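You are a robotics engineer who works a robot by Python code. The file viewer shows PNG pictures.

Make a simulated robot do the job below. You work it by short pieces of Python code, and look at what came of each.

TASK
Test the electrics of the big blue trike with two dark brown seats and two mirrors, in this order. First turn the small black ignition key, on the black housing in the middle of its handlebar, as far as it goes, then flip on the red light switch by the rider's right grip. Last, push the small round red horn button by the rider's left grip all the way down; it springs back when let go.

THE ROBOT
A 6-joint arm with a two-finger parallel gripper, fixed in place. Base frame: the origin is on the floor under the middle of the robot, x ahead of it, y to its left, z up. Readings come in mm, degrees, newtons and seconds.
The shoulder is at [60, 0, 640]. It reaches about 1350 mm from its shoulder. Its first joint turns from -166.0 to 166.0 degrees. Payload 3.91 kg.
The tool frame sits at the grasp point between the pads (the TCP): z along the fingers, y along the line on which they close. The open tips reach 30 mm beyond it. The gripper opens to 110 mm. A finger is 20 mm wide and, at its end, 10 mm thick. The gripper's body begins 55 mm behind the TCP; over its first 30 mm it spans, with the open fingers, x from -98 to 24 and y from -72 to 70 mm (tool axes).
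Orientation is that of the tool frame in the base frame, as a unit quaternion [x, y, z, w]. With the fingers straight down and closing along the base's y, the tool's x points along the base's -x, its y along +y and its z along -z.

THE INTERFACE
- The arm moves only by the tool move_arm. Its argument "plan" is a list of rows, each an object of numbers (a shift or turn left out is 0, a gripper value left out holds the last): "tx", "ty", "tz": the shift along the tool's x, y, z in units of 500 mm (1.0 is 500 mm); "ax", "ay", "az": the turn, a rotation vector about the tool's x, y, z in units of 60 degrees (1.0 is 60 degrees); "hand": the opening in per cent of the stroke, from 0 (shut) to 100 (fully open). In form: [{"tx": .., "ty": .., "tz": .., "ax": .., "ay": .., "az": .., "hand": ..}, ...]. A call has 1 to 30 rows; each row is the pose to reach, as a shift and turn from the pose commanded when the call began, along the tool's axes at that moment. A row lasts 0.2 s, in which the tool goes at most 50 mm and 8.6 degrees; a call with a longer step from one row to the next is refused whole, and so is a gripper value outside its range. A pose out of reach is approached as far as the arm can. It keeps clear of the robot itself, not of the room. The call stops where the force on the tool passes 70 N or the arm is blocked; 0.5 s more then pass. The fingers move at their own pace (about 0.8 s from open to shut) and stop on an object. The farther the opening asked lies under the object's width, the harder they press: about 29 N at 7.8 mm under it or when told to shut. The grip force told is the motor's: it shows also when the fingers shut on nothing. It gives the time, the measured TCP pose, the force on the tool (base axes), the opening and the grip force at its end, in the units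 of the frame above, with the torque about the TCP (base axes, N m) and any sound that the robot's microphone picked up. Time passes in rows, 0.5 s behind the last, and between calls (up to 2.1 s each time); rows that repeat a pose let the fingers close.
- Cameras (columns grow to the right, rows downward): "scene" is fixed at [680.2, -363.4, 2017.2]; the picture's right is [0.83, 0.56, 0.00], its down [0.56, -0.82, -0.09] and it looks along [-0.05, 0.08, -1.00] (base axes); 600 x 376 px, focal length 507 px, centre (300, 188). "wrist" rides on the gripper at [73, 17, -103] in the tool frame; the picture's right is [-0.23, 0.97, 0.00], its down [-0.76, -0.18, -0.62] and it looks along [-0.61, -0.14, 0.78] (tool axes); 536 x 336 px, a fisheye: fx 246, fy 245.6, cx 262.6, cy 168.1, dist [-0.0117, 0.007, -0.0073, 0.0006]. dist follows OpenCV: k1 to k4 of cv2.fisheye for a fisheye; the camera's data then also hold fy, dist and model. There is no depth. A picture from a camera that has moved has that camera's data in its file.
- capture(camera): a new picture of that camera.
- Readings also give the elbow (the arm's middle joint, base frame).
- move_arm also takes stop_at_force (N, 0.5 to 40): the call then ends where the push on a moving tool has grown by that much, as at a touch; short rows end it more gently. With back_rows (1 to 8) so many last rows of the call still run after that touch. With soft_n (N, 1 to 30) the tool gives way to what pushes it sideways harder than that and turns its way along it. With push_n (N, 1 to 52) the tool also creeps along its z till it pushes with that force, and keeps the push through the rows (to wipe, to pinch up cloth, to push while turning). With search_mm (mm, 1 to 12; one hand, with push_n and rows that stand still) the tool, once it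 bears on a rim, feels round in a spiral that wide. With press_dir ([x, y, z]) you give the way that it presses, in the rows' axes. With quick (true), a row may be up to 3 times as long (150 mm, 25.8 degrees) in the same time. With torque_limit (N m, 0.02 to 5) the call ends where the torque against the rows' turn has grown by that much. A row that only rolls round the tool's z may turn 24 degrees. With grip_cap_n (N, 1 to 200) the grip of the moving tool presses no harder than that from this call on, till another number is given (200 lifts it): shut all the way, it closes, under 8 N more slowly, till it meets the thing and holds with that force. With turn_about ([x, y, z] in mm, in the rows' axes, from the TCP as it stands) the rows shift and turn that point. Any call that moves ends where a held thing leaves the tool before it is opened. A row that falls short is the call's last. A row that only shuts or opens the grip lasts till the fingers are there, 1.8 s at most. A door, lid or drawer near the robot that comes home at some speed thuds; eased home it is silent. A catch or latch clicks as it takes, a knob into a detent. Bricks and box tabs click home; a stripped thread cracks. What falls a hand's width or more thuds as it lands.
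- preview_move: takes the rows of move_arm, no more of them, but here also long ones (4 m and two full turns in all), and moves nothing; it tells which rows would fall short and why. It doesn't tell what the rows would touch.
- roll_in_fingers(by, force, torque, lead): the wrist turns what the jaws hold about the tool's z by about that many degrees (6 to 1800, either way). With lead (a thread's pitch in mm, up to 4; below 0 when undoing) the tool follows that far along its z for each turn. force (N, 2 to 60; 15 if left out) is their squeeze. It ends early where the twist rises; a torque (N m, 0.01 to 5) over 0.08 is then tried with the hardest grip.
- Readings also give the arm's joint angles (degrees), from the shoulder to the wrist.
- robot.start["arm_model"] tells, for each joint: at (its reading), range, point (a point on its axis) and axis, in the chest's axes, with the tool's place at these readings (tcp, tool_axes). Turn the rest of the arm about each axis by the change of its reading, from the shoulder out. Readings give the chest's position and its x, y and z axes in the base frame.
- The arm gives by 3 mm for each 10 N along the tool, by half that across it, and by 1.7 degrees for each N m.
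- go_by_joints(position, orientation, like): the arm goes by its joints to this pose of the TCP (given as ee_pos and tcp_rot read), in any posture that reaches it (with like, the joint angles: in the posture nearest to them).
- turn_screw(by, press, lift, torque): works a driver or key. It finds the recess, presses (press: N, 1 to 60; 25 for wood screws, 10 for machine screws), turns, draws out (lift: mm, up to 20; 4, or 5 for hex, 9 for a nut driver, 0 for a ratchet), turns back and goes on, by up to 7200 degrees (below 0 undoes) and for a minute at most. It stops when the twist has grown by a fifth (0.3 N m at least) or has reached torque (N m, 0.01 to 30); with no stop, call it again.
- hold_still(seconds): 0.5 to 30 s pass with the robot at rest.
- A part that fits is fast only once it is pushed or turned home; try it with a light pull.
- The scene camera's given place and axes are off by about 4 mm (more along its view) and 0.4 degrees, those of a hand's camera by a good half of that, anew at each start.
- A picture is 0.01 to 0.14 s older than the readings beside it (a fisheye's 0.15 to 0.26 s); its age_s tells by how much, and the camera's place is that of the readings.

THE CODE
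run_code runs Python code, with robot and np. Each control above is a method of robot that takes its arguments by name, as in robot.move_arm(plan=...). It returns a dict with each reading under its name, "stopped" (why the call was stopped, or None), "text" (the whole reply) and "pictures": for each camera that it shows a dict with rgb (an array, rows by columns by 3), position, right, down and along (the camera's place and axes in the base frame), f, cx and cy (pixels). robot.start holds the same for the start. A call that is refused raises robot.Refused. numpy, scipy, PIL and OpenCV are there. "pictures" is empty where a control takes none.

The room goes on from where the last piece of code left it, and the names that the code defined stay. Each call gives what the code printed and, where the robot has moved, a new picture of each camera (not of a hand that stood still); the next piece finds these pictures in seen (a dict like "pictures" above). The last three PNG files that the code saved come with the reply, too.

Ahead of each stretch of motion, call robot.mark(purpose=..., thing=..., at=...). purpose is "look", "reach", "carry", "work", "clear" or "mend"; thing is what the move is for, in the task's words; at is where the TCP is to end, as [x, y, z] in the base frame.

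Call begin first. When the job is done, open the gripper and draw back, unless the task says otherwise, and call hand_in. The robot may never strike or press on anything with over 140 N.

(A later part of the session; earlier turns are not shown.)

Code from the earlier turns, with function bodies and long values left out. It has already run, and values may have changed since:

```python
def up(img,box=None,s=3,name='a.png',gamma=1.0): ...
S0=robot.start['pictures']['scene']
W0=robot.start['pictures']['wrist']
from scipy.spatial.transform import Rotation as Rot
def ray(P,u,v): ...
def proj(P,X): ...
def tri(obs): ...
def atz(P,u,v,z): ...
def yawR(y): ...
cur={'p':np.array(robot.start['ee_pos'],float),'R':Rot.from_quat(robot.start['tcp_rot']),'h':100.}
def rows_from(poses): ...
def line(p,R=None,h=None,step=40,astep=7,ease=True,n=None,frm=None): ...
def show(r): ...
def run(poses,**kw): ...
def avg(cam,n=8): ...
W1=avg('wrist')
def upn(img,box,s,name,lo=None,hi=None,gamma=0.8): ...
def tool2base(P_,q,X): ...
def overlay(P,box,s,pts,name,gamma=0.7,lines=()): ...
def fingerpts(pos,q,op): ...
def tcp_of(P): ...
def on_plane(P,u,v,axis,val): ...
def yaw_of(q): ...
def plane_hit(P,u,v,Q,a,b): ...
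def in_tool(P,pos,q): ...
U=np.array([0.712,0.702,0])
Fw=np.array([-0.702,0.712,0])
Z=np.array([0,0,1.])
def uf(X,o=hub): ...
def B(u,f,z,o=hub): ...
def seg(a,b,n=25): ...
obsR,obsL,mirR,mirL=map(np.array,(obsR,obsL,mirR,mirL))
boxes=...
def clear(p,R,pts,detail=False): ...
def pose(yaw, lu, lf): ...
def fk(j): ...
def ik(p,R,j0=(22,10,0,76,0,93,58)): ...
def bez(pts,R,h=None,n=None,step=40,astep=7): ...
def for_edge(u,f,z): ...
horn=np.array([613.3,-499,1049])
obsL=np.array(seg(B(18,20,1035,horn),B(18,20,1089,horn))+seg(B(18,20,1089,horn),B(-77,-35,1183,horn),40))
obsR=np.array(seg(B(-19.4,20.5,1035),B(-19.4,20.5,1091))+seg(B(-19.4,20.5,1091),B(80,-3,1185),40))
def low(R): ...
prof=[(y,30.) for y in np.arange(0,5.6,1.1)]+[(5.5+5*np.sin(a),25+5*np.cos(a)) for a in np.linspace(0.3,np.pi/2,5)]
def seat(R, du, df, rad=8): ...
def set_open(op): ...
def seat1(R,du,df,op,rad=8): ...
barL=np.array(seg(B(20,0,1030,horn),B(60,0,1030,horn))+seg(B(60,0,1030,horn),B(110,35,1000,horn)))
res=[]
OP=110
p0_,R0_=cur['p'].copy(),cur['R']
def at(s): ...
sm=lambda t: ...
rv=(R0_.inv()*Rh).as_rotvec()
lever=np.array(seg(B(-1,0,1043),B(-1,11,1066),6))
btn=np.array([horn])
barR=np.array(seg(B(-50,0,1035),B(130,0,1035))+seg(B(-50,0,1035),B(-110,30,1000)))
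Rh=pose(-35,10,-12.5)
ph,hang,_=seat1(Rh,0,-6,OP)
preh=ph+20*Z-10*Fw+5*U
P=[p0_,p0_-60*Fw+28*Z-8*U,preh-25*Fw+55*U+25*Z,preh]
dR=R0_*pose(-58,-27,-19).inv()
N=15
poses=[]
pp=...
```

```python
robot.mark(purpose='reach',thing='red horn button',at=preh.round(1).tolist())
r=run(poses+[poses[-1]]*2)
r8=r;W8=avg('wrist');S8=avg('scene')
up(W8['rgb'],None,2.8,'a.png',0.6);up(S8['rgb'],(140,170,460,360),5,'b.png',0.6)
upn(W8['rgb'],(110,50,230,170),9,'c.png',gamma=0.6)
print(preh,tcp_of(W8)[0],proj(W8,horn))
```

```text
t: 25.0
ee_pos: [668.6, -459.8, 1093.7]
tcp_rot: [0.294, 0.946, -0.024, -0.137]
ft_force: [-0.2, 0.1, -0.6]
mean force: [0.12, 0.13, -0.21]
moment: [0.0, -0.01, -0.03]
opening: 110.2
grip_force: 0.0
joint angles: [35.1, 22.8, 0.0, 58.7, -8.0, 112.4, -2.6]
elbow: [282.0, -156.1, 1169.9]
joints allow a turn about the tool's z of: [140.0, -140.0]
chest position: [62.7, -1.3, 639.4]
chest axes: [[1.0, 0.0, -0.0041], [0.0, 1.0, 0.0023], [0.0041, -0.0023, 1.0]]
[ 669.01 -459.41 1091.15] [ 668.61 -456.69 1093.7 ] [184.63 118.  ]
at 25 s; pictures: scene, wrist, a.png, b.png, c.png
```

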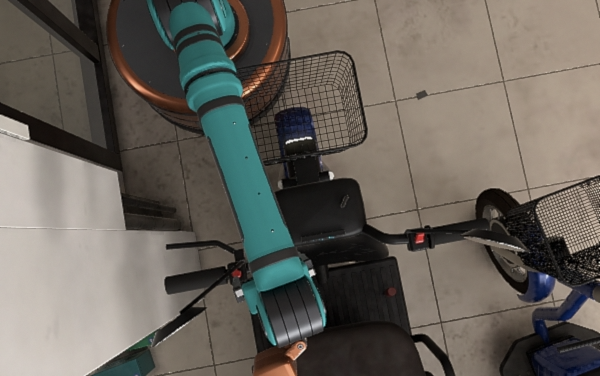

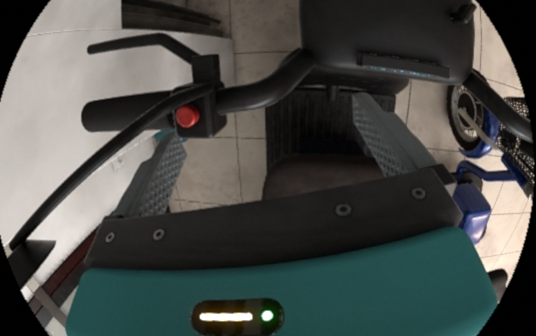

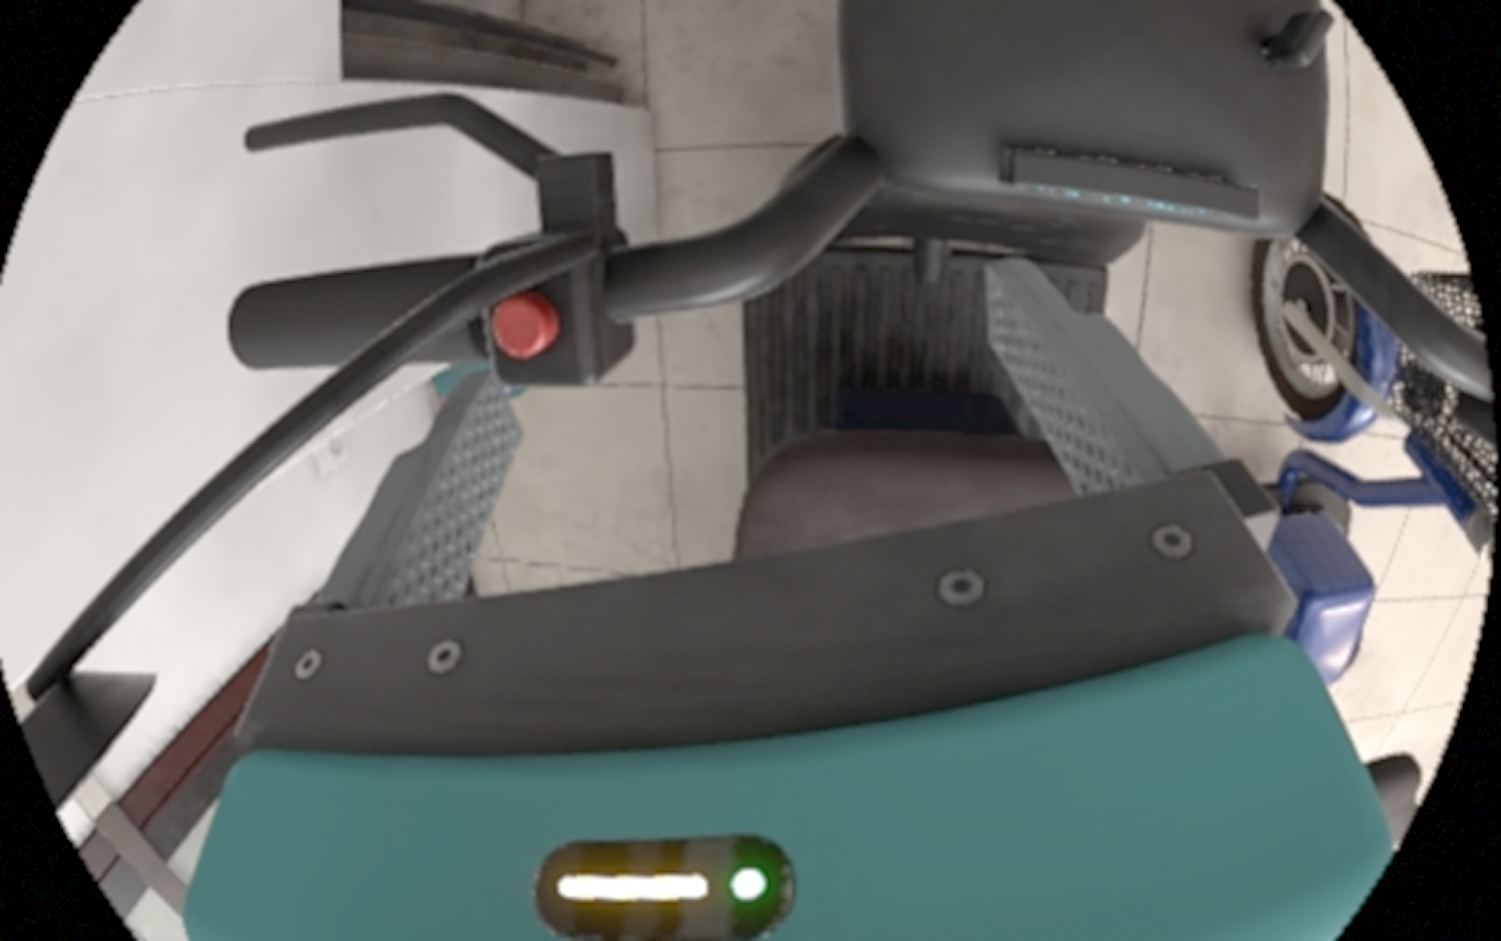

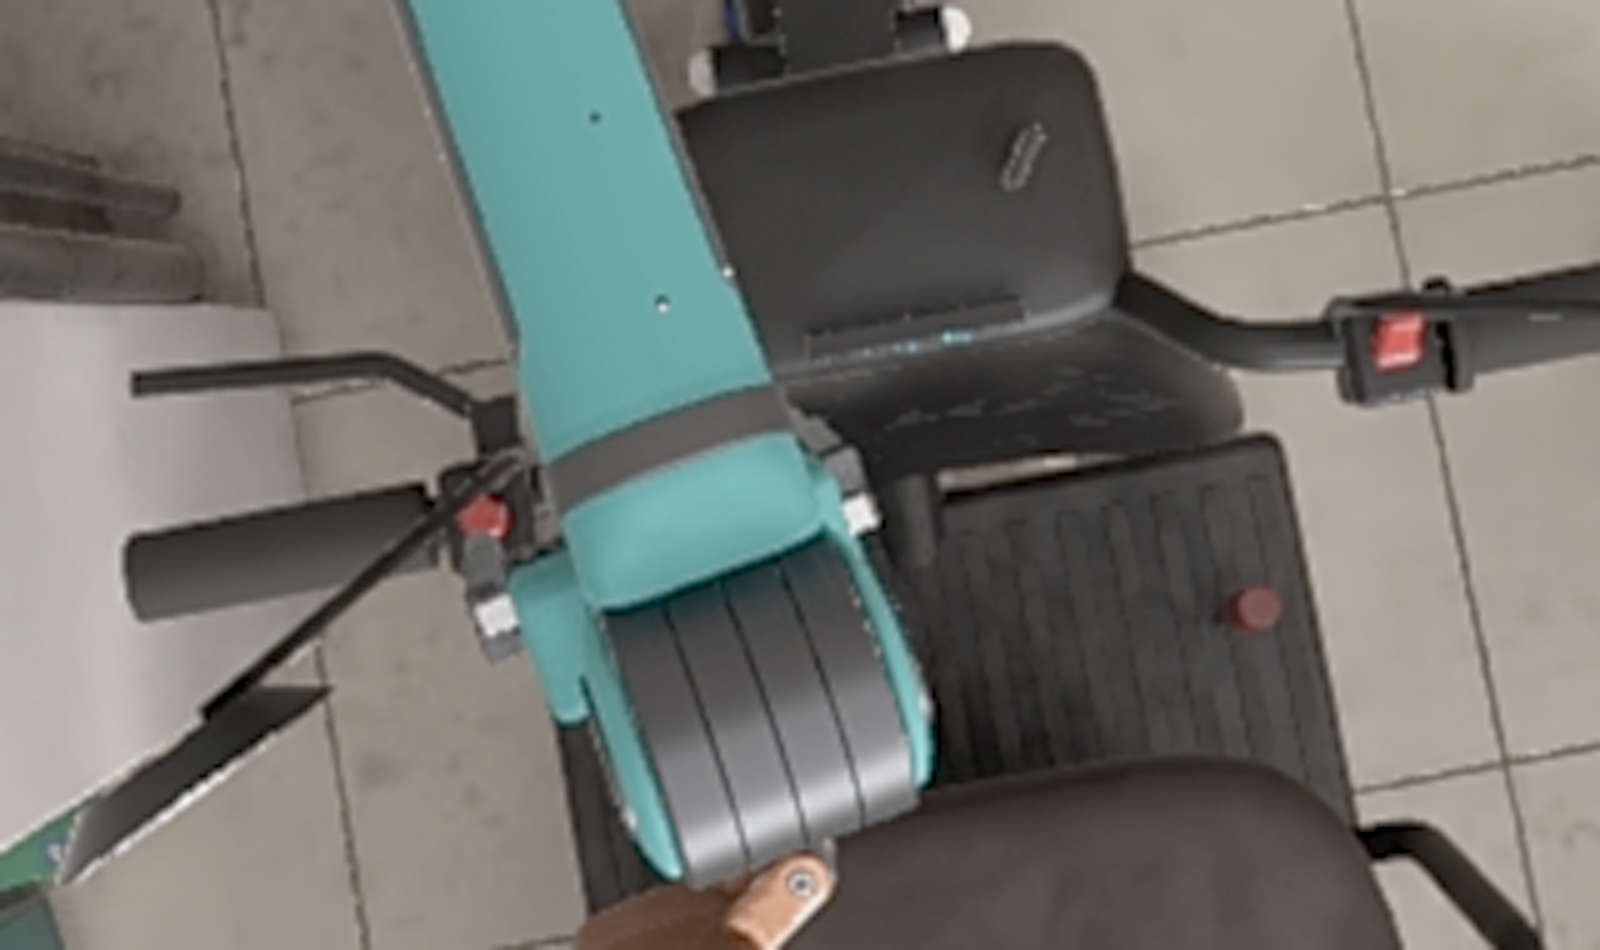

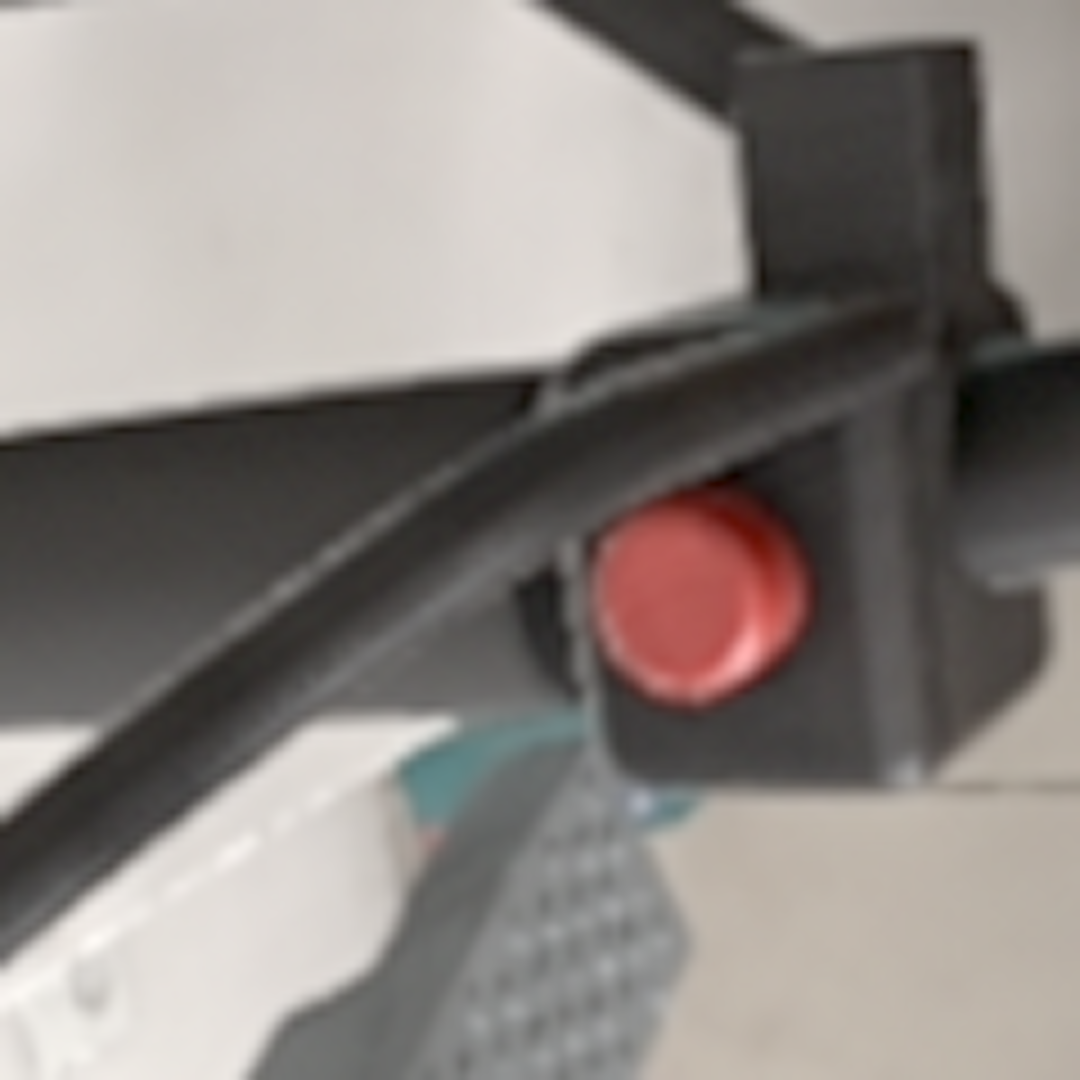

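```python
X,e=tri([(W8,184.7,116.5),(W0,216.3,161.5),(W1,31.5,143.8)]);print(X,e)
X2,e=tri([(W8,184.7,116.5),(W1,31.5,143.8)]);print(X2,e)
X3,e=tri([(W8,184.7,116.5),(W0,216.3,161.5)]);print(X3,e)
print('at 1049',atz(W8,184.7,116.5,1049),'dia',np.linalg.norm(atz(W8,184.7,105.5,1049)-atz(W8,185.5,127.5,1049)))
print('house RI',tri([(W8,210,136),(W1,47,153)]),tri([(W8,210,136),(W0,220.5,170)]))
# stalk: W8 rays against the plane of the stalk's slanted part in W0
for uv in[(160,107),(140,121),(110,146),(80,175)]:
    Y=plane_hit(W8,*uv,W0,(222,178),(172,202));print(uv,uf(Y,horn))
pT,RT=tcp_of(W8)
for nm,t in dict(c=[2,-60,31],fi=[12,-56.5,31],ri=[-8,-56.5,31],fo=[12,-62,31],ro=[-8,-62,31]).items():print(nm,uf(pT+RT.apply(t),horn))
overlay(W8,(110,50,230,170),9,[pT+RT.apply(t) for t in([12,-57,31],[-8,-57,31],[12,-67,26],[12,-57,1],[-8,-57,1])]+list(obsL[::3])+[X],'a.png')
```

```text
[ 612.73 -499.29 1048.77] [1.03 1.67 2.37]
[ 614.22 -495.57 1053.11] [0.65 0.65]
[ 612.11 -499.52 1046.61] [0.14 0.14]
at 1049 [ 612.64 -498.   1049.  ] dia 17.22026163656374
house RI (array([ 636.56, -499.53, 1041.3 ]), array([0.02, 0.02])) (array([ 636.55, -500.89, 1039.91]), array([0.52, 0.52]))
(160, 107) [  12.28   19.03 1097.47]
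(140, 121) [   3.49   13.78 1105.98]
(110, 146) [ -10.77    4.25 1119.04]
(80, 175) [ -27.13   -7.2  1133.67]
c [   5.24  -11.97 1071.86]
fi [   7.     -1.73 1073.88]
ri [  10.29  -20.82 1068.96]
fo [   1.65   -2.82 1074.57]
ro [   4.94  -21.92 1069.64]
at 25 s; pictures: a.png
```

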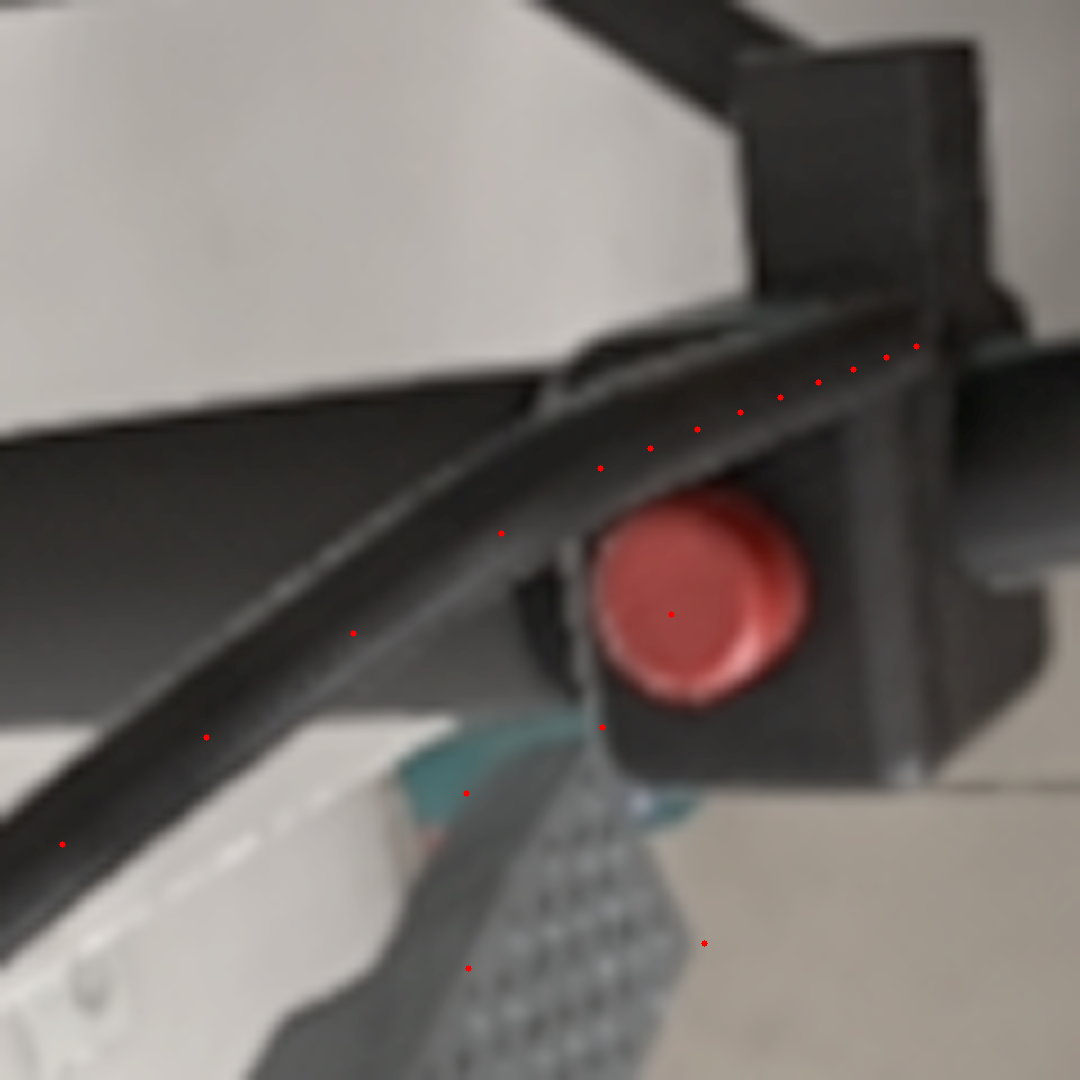

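```python
cur['p']=np.array(r8['ee_pos'],float);cur['R']=Rot.from_quat(r8['tcp_rot']);Rc=cur['R'];p_ref=cur['p'].copy()
e0=pT+RT.apply([2,-60,31])
def for_tip(u,f,z):return p_ref+(B(u,f,z,horn)-e0)
a=for_tip(1.5,-5.5,1062);b=for_tip(-0.3,-2.8,1055);c=for_tip(-0.3,-2.8,1036)
poses=line(a,n=2,ease=False)+[(b,Rc,None)]+line(c,n=7,ease=False,frm=(b,Rc,100))
set_open(110);print([round(clear(p+(pT-p_ref),R,np.vstack([obsL,mirL]))) for p,R,_ in poses])
robot.mark(purpose='work',thing='red horn button',at=for_tip(-0.3,-2.8,1045).round(1).tolist())
r=run(poses,stop_at_force=16);r9=r
print('tip now',uf(e0+np.array(r['ee_pos'])-p_ref,horn))
W9=avg('wrist',4);S9=avg('scene',4)
upn(W9['rgb'],(110,70,230,190),9,'a.png',gamma=0.6);up(S9['rgb'],(140,170,460,360),5,'b.png',0.6)
```

```text
[18, 16, 15, 15, 16, 17, 17, 17, 15, 13]
t: 28.0
ee_pos: [658.9, -456.4, 1068.3]
tcp_rot: [0.294, 0.945, -0.033, -0.14]
ft_force: [1.4, -1.1, 1.4]
moment: [-0.13, -0.01, 0.11]
opening: 110.2
grip_force: 0.1
joint angles: [35.1, 21.0, 0.0, 64.4, -8.9, 108.5, -2.4]
elbow: [269.2, -148.9, 1176.2]
joints allow a turn about the tool's z of: [150.0, -140.0]
chest position: [62.7, -1.3, 639.4]
chest axes: [[1.0, -0.0001, -0.0041], [0.0001, 1.0, 0.0022], [0.0041, -0.0022, 1.0]]
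heard: click
stopped in row 10: the force on the tool changed by as much as was asked; the commanded pose now lies on the row's line, as far along as the tool got
tip now [   0.72   -2.74 1046.46]
at 28 s; pictures: scene, wrist, a.png, b.png
```

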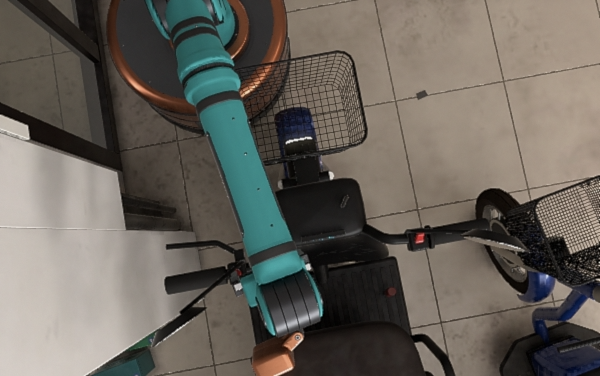

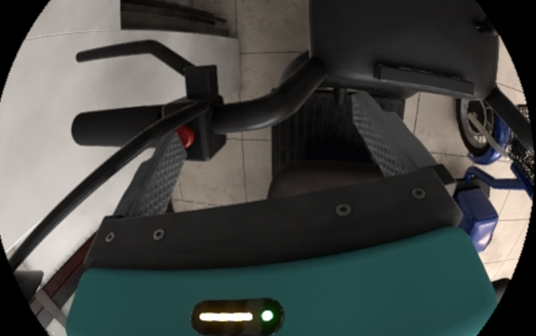

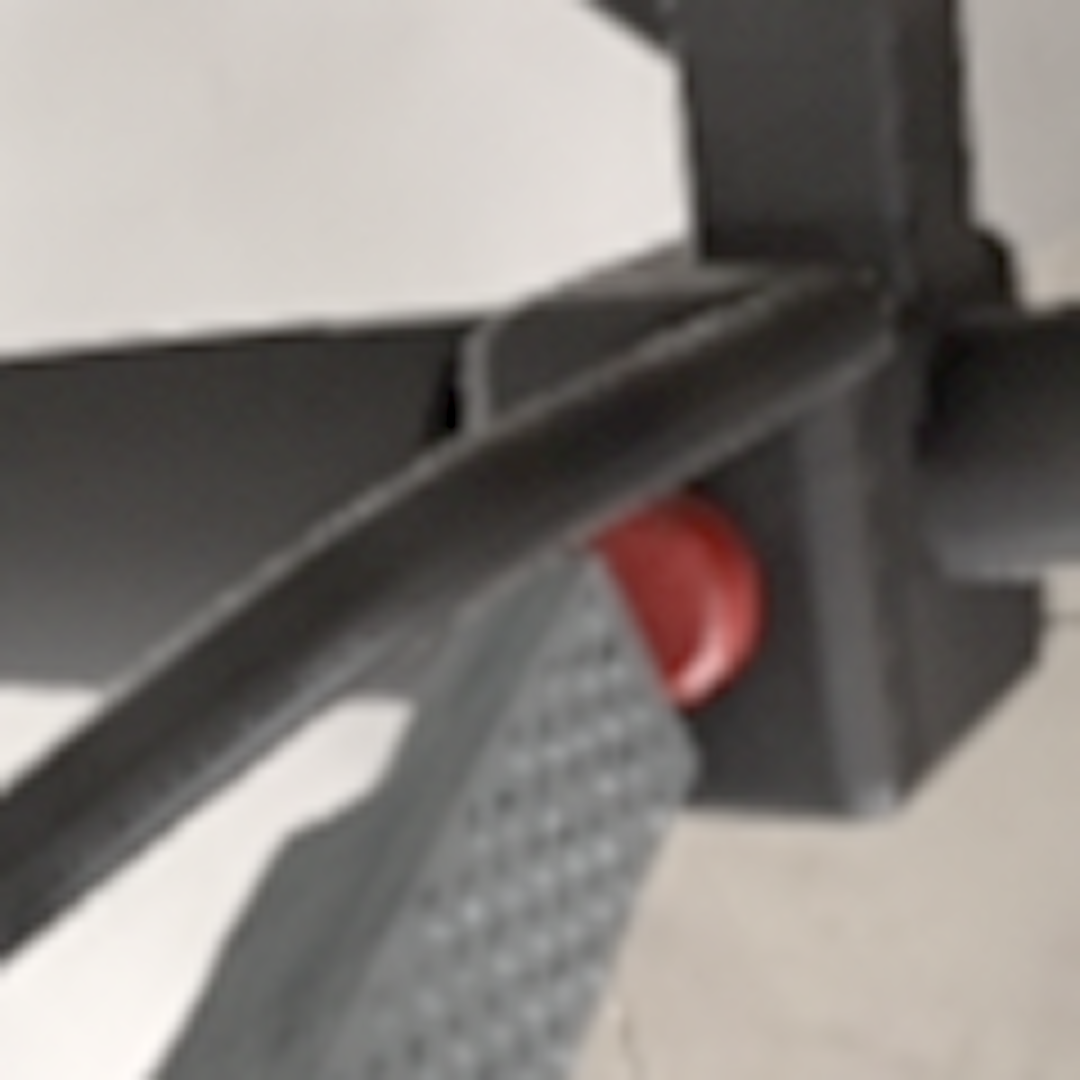

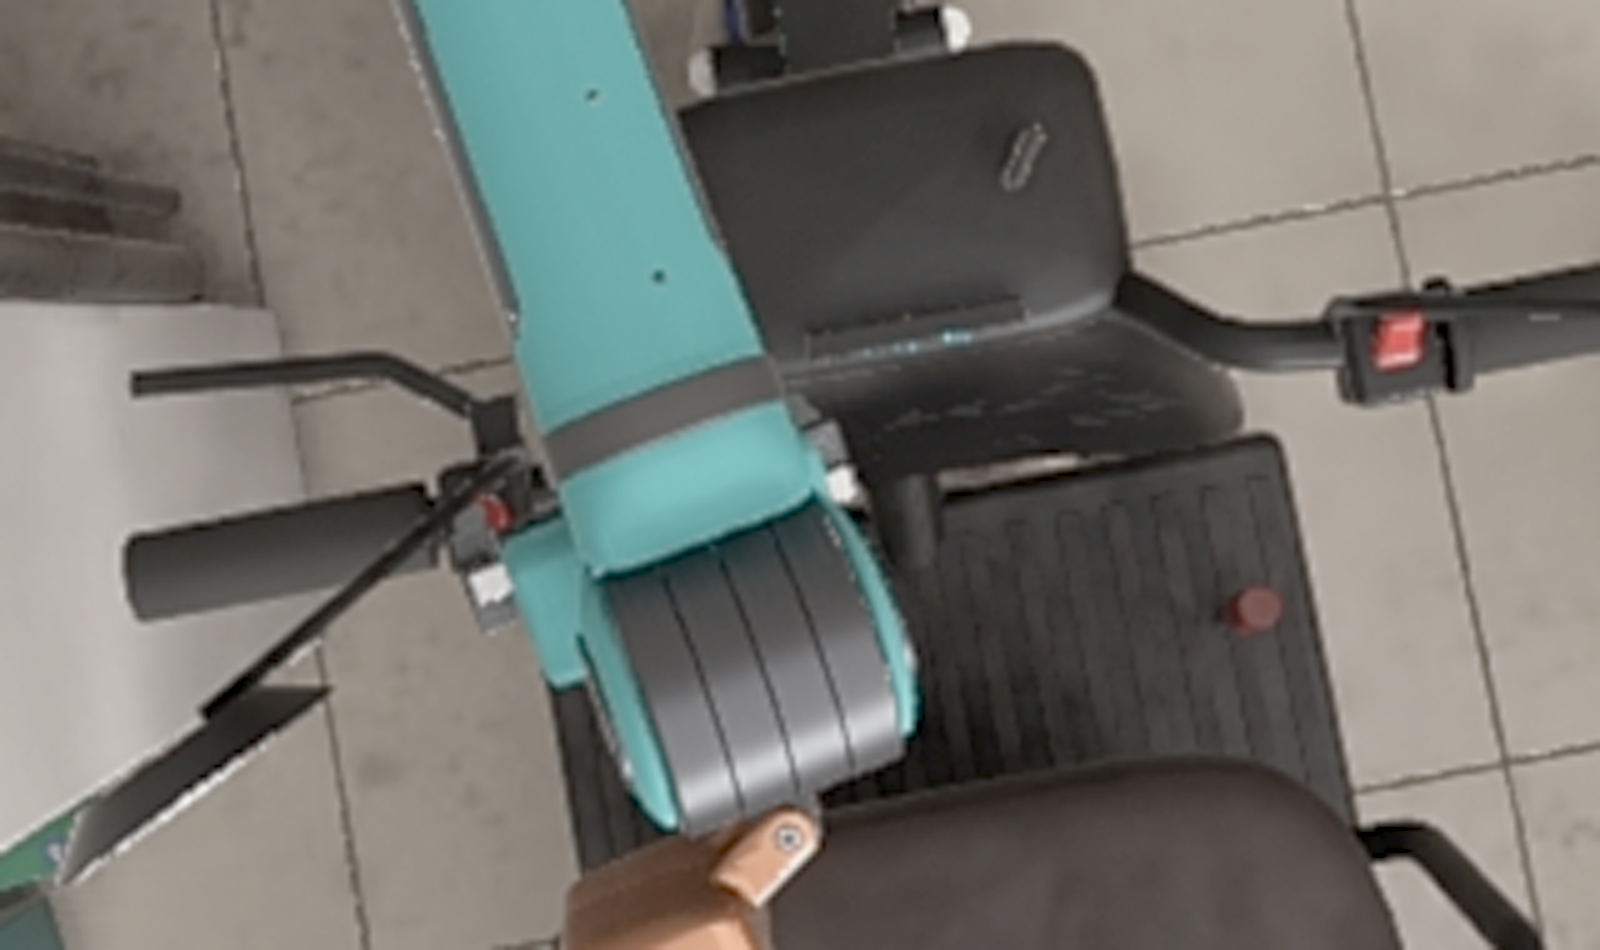

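```python
p0_,R0_=cur['p'].copy(),cur['R']
end=p0_+135*Z+75*U+5*Fw
Re=pose(-35,0,0)
P=[p0_,p0_+35*Z-16*Fw+8*U,p0_+65*Z+65*U-20*Fw,end]
rv=(R0_.inv()*Re).as_rotvec();N=10;poses=[]
for i in range(1,N+1):
    s=sm(i/N);sr=sm((i/N-0.2)/0.75)
    poses.append((at(s),R0_*Rot.from_rotvec(sr*rv),None))
cl=[round(clear(p+(pT-p_ref),R,np.vstack([obsL,mirL,obsR,mirR]))) for p,R,_ in poses];j6=[round(ik(p,R)[4]) for p,R,_ in poses]
pv=robot.preview_move(plan=rows_from(poses))['text'];print(cl,j6,pv)
if min(cl)>=13 and 'every row' in pv:
    robot.mark(purpose='clear',thing='red horn button',at=end.round(1).tolist())
    r=run(poses+[poses[-1]])
    W10=avg('wrist');S10=avg('scene')
    up(W10['rgb'],None,2.8,'a.png',0.6)
    up(np.vstack([S0['rgb'][110:350,140:550],S10['rgb'][110:350,140:550]]),None,3,'b.png',0.6)
```

```text
[18, 19, 22, 27, 34, 50, 67, 83, 94, 99] [109, 110, 111, 111, 111, 111, 110, 110, 110, 111] every row is in reach
t: 30.6
ee_pos: [707.8, -403.0, 1202.5]
tcp_rot: [0.302, 0.953, 0.007, 0.0]
ft_force: [0.8, 0.1, -0.5]
moment: [0.02, 0.03, -0.01]
opening: 110.2
grip_force: 0.0
joint angles: [32.1, 21.6, 0.0, 47.6, 0.9, 110.8, 3.4]
elbow: [279.2, -143.8, 1177.0]
joints allow a turn about the tool's z of: [140.0, -140.0]
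chest position: [62.7, -1.2, 639.4]
chest axes: [[1.0, 0.0, -0.0041], [0.0, 1.0, 0.002], [0.0041, -0.002, 1.0]]
at 31 s; pictures: scene, wrist, a.png, b.png
```

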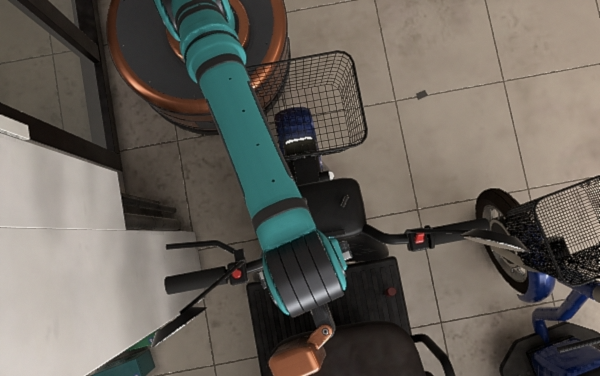

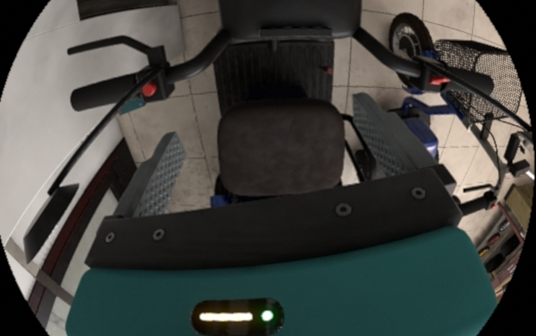

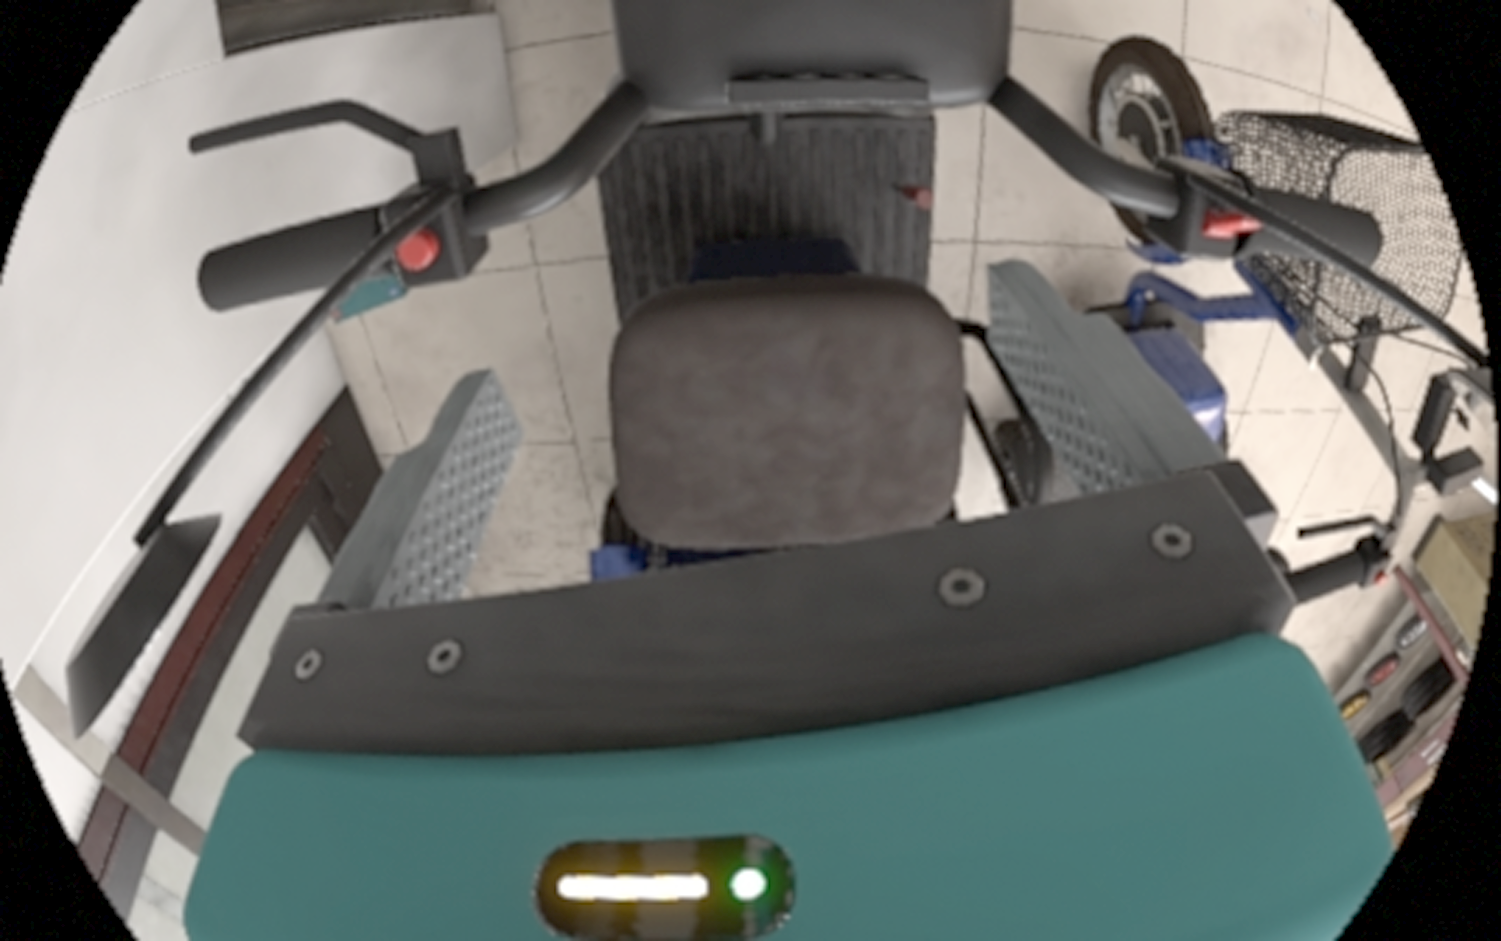

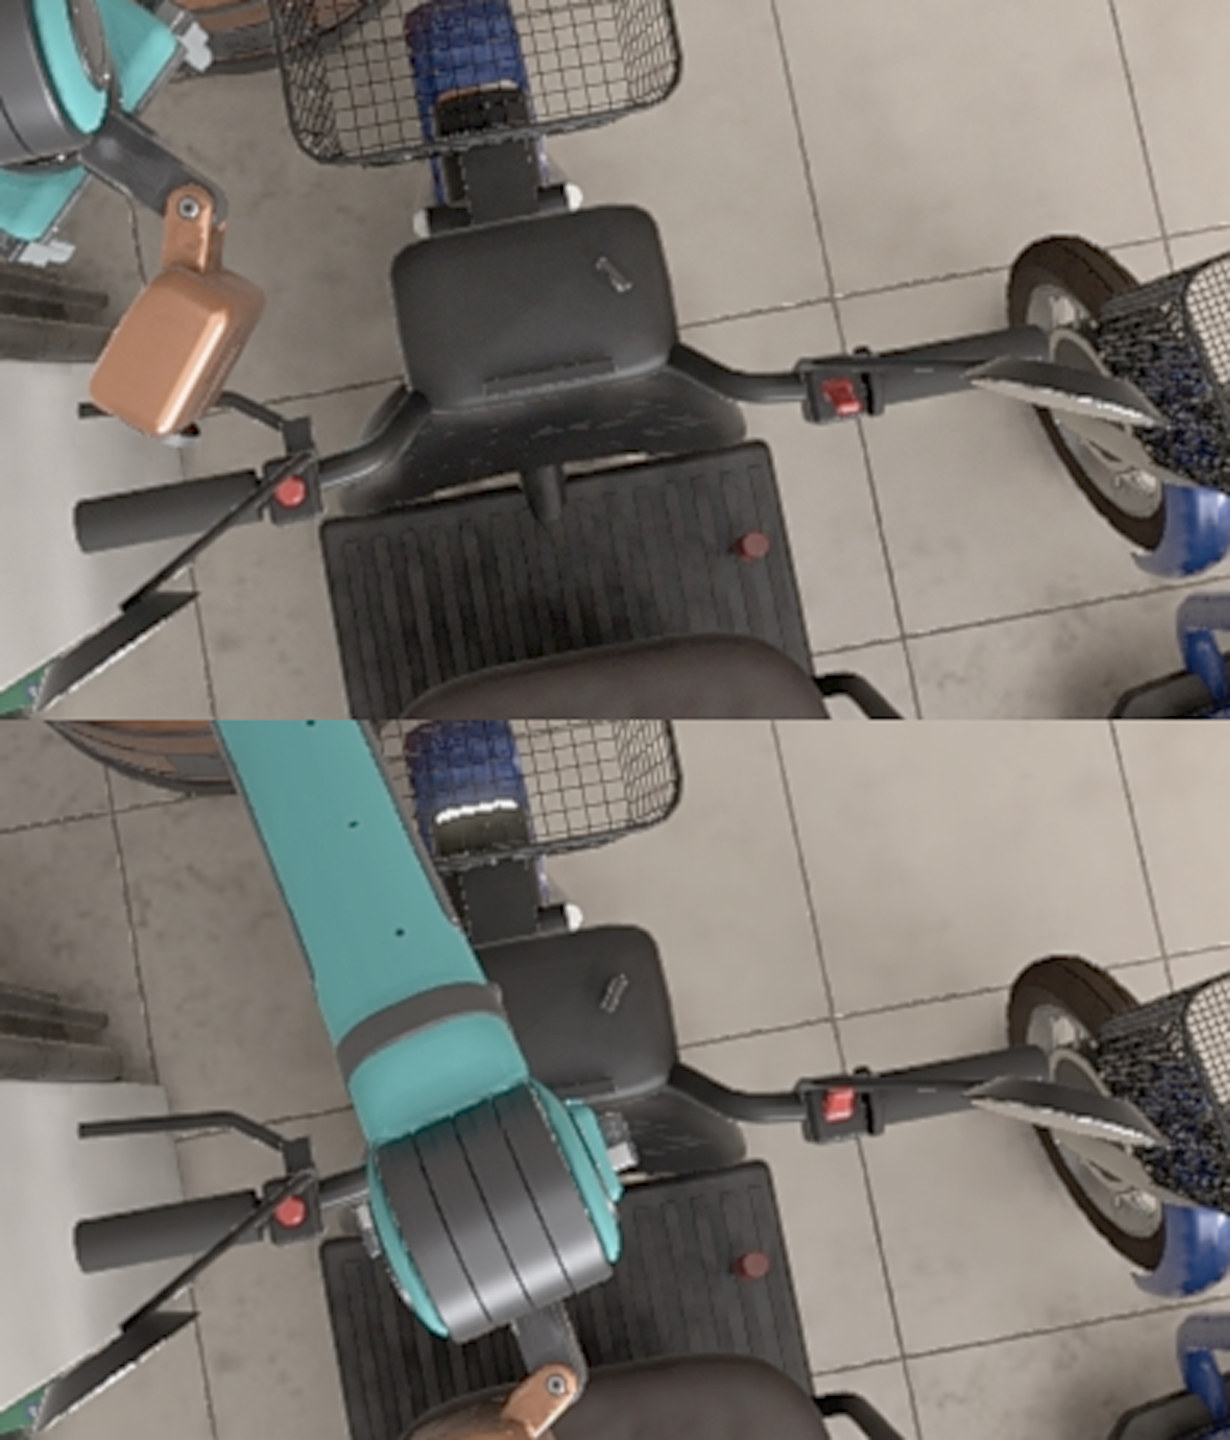

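Request:
hand_in()

```text
Handed in.
```

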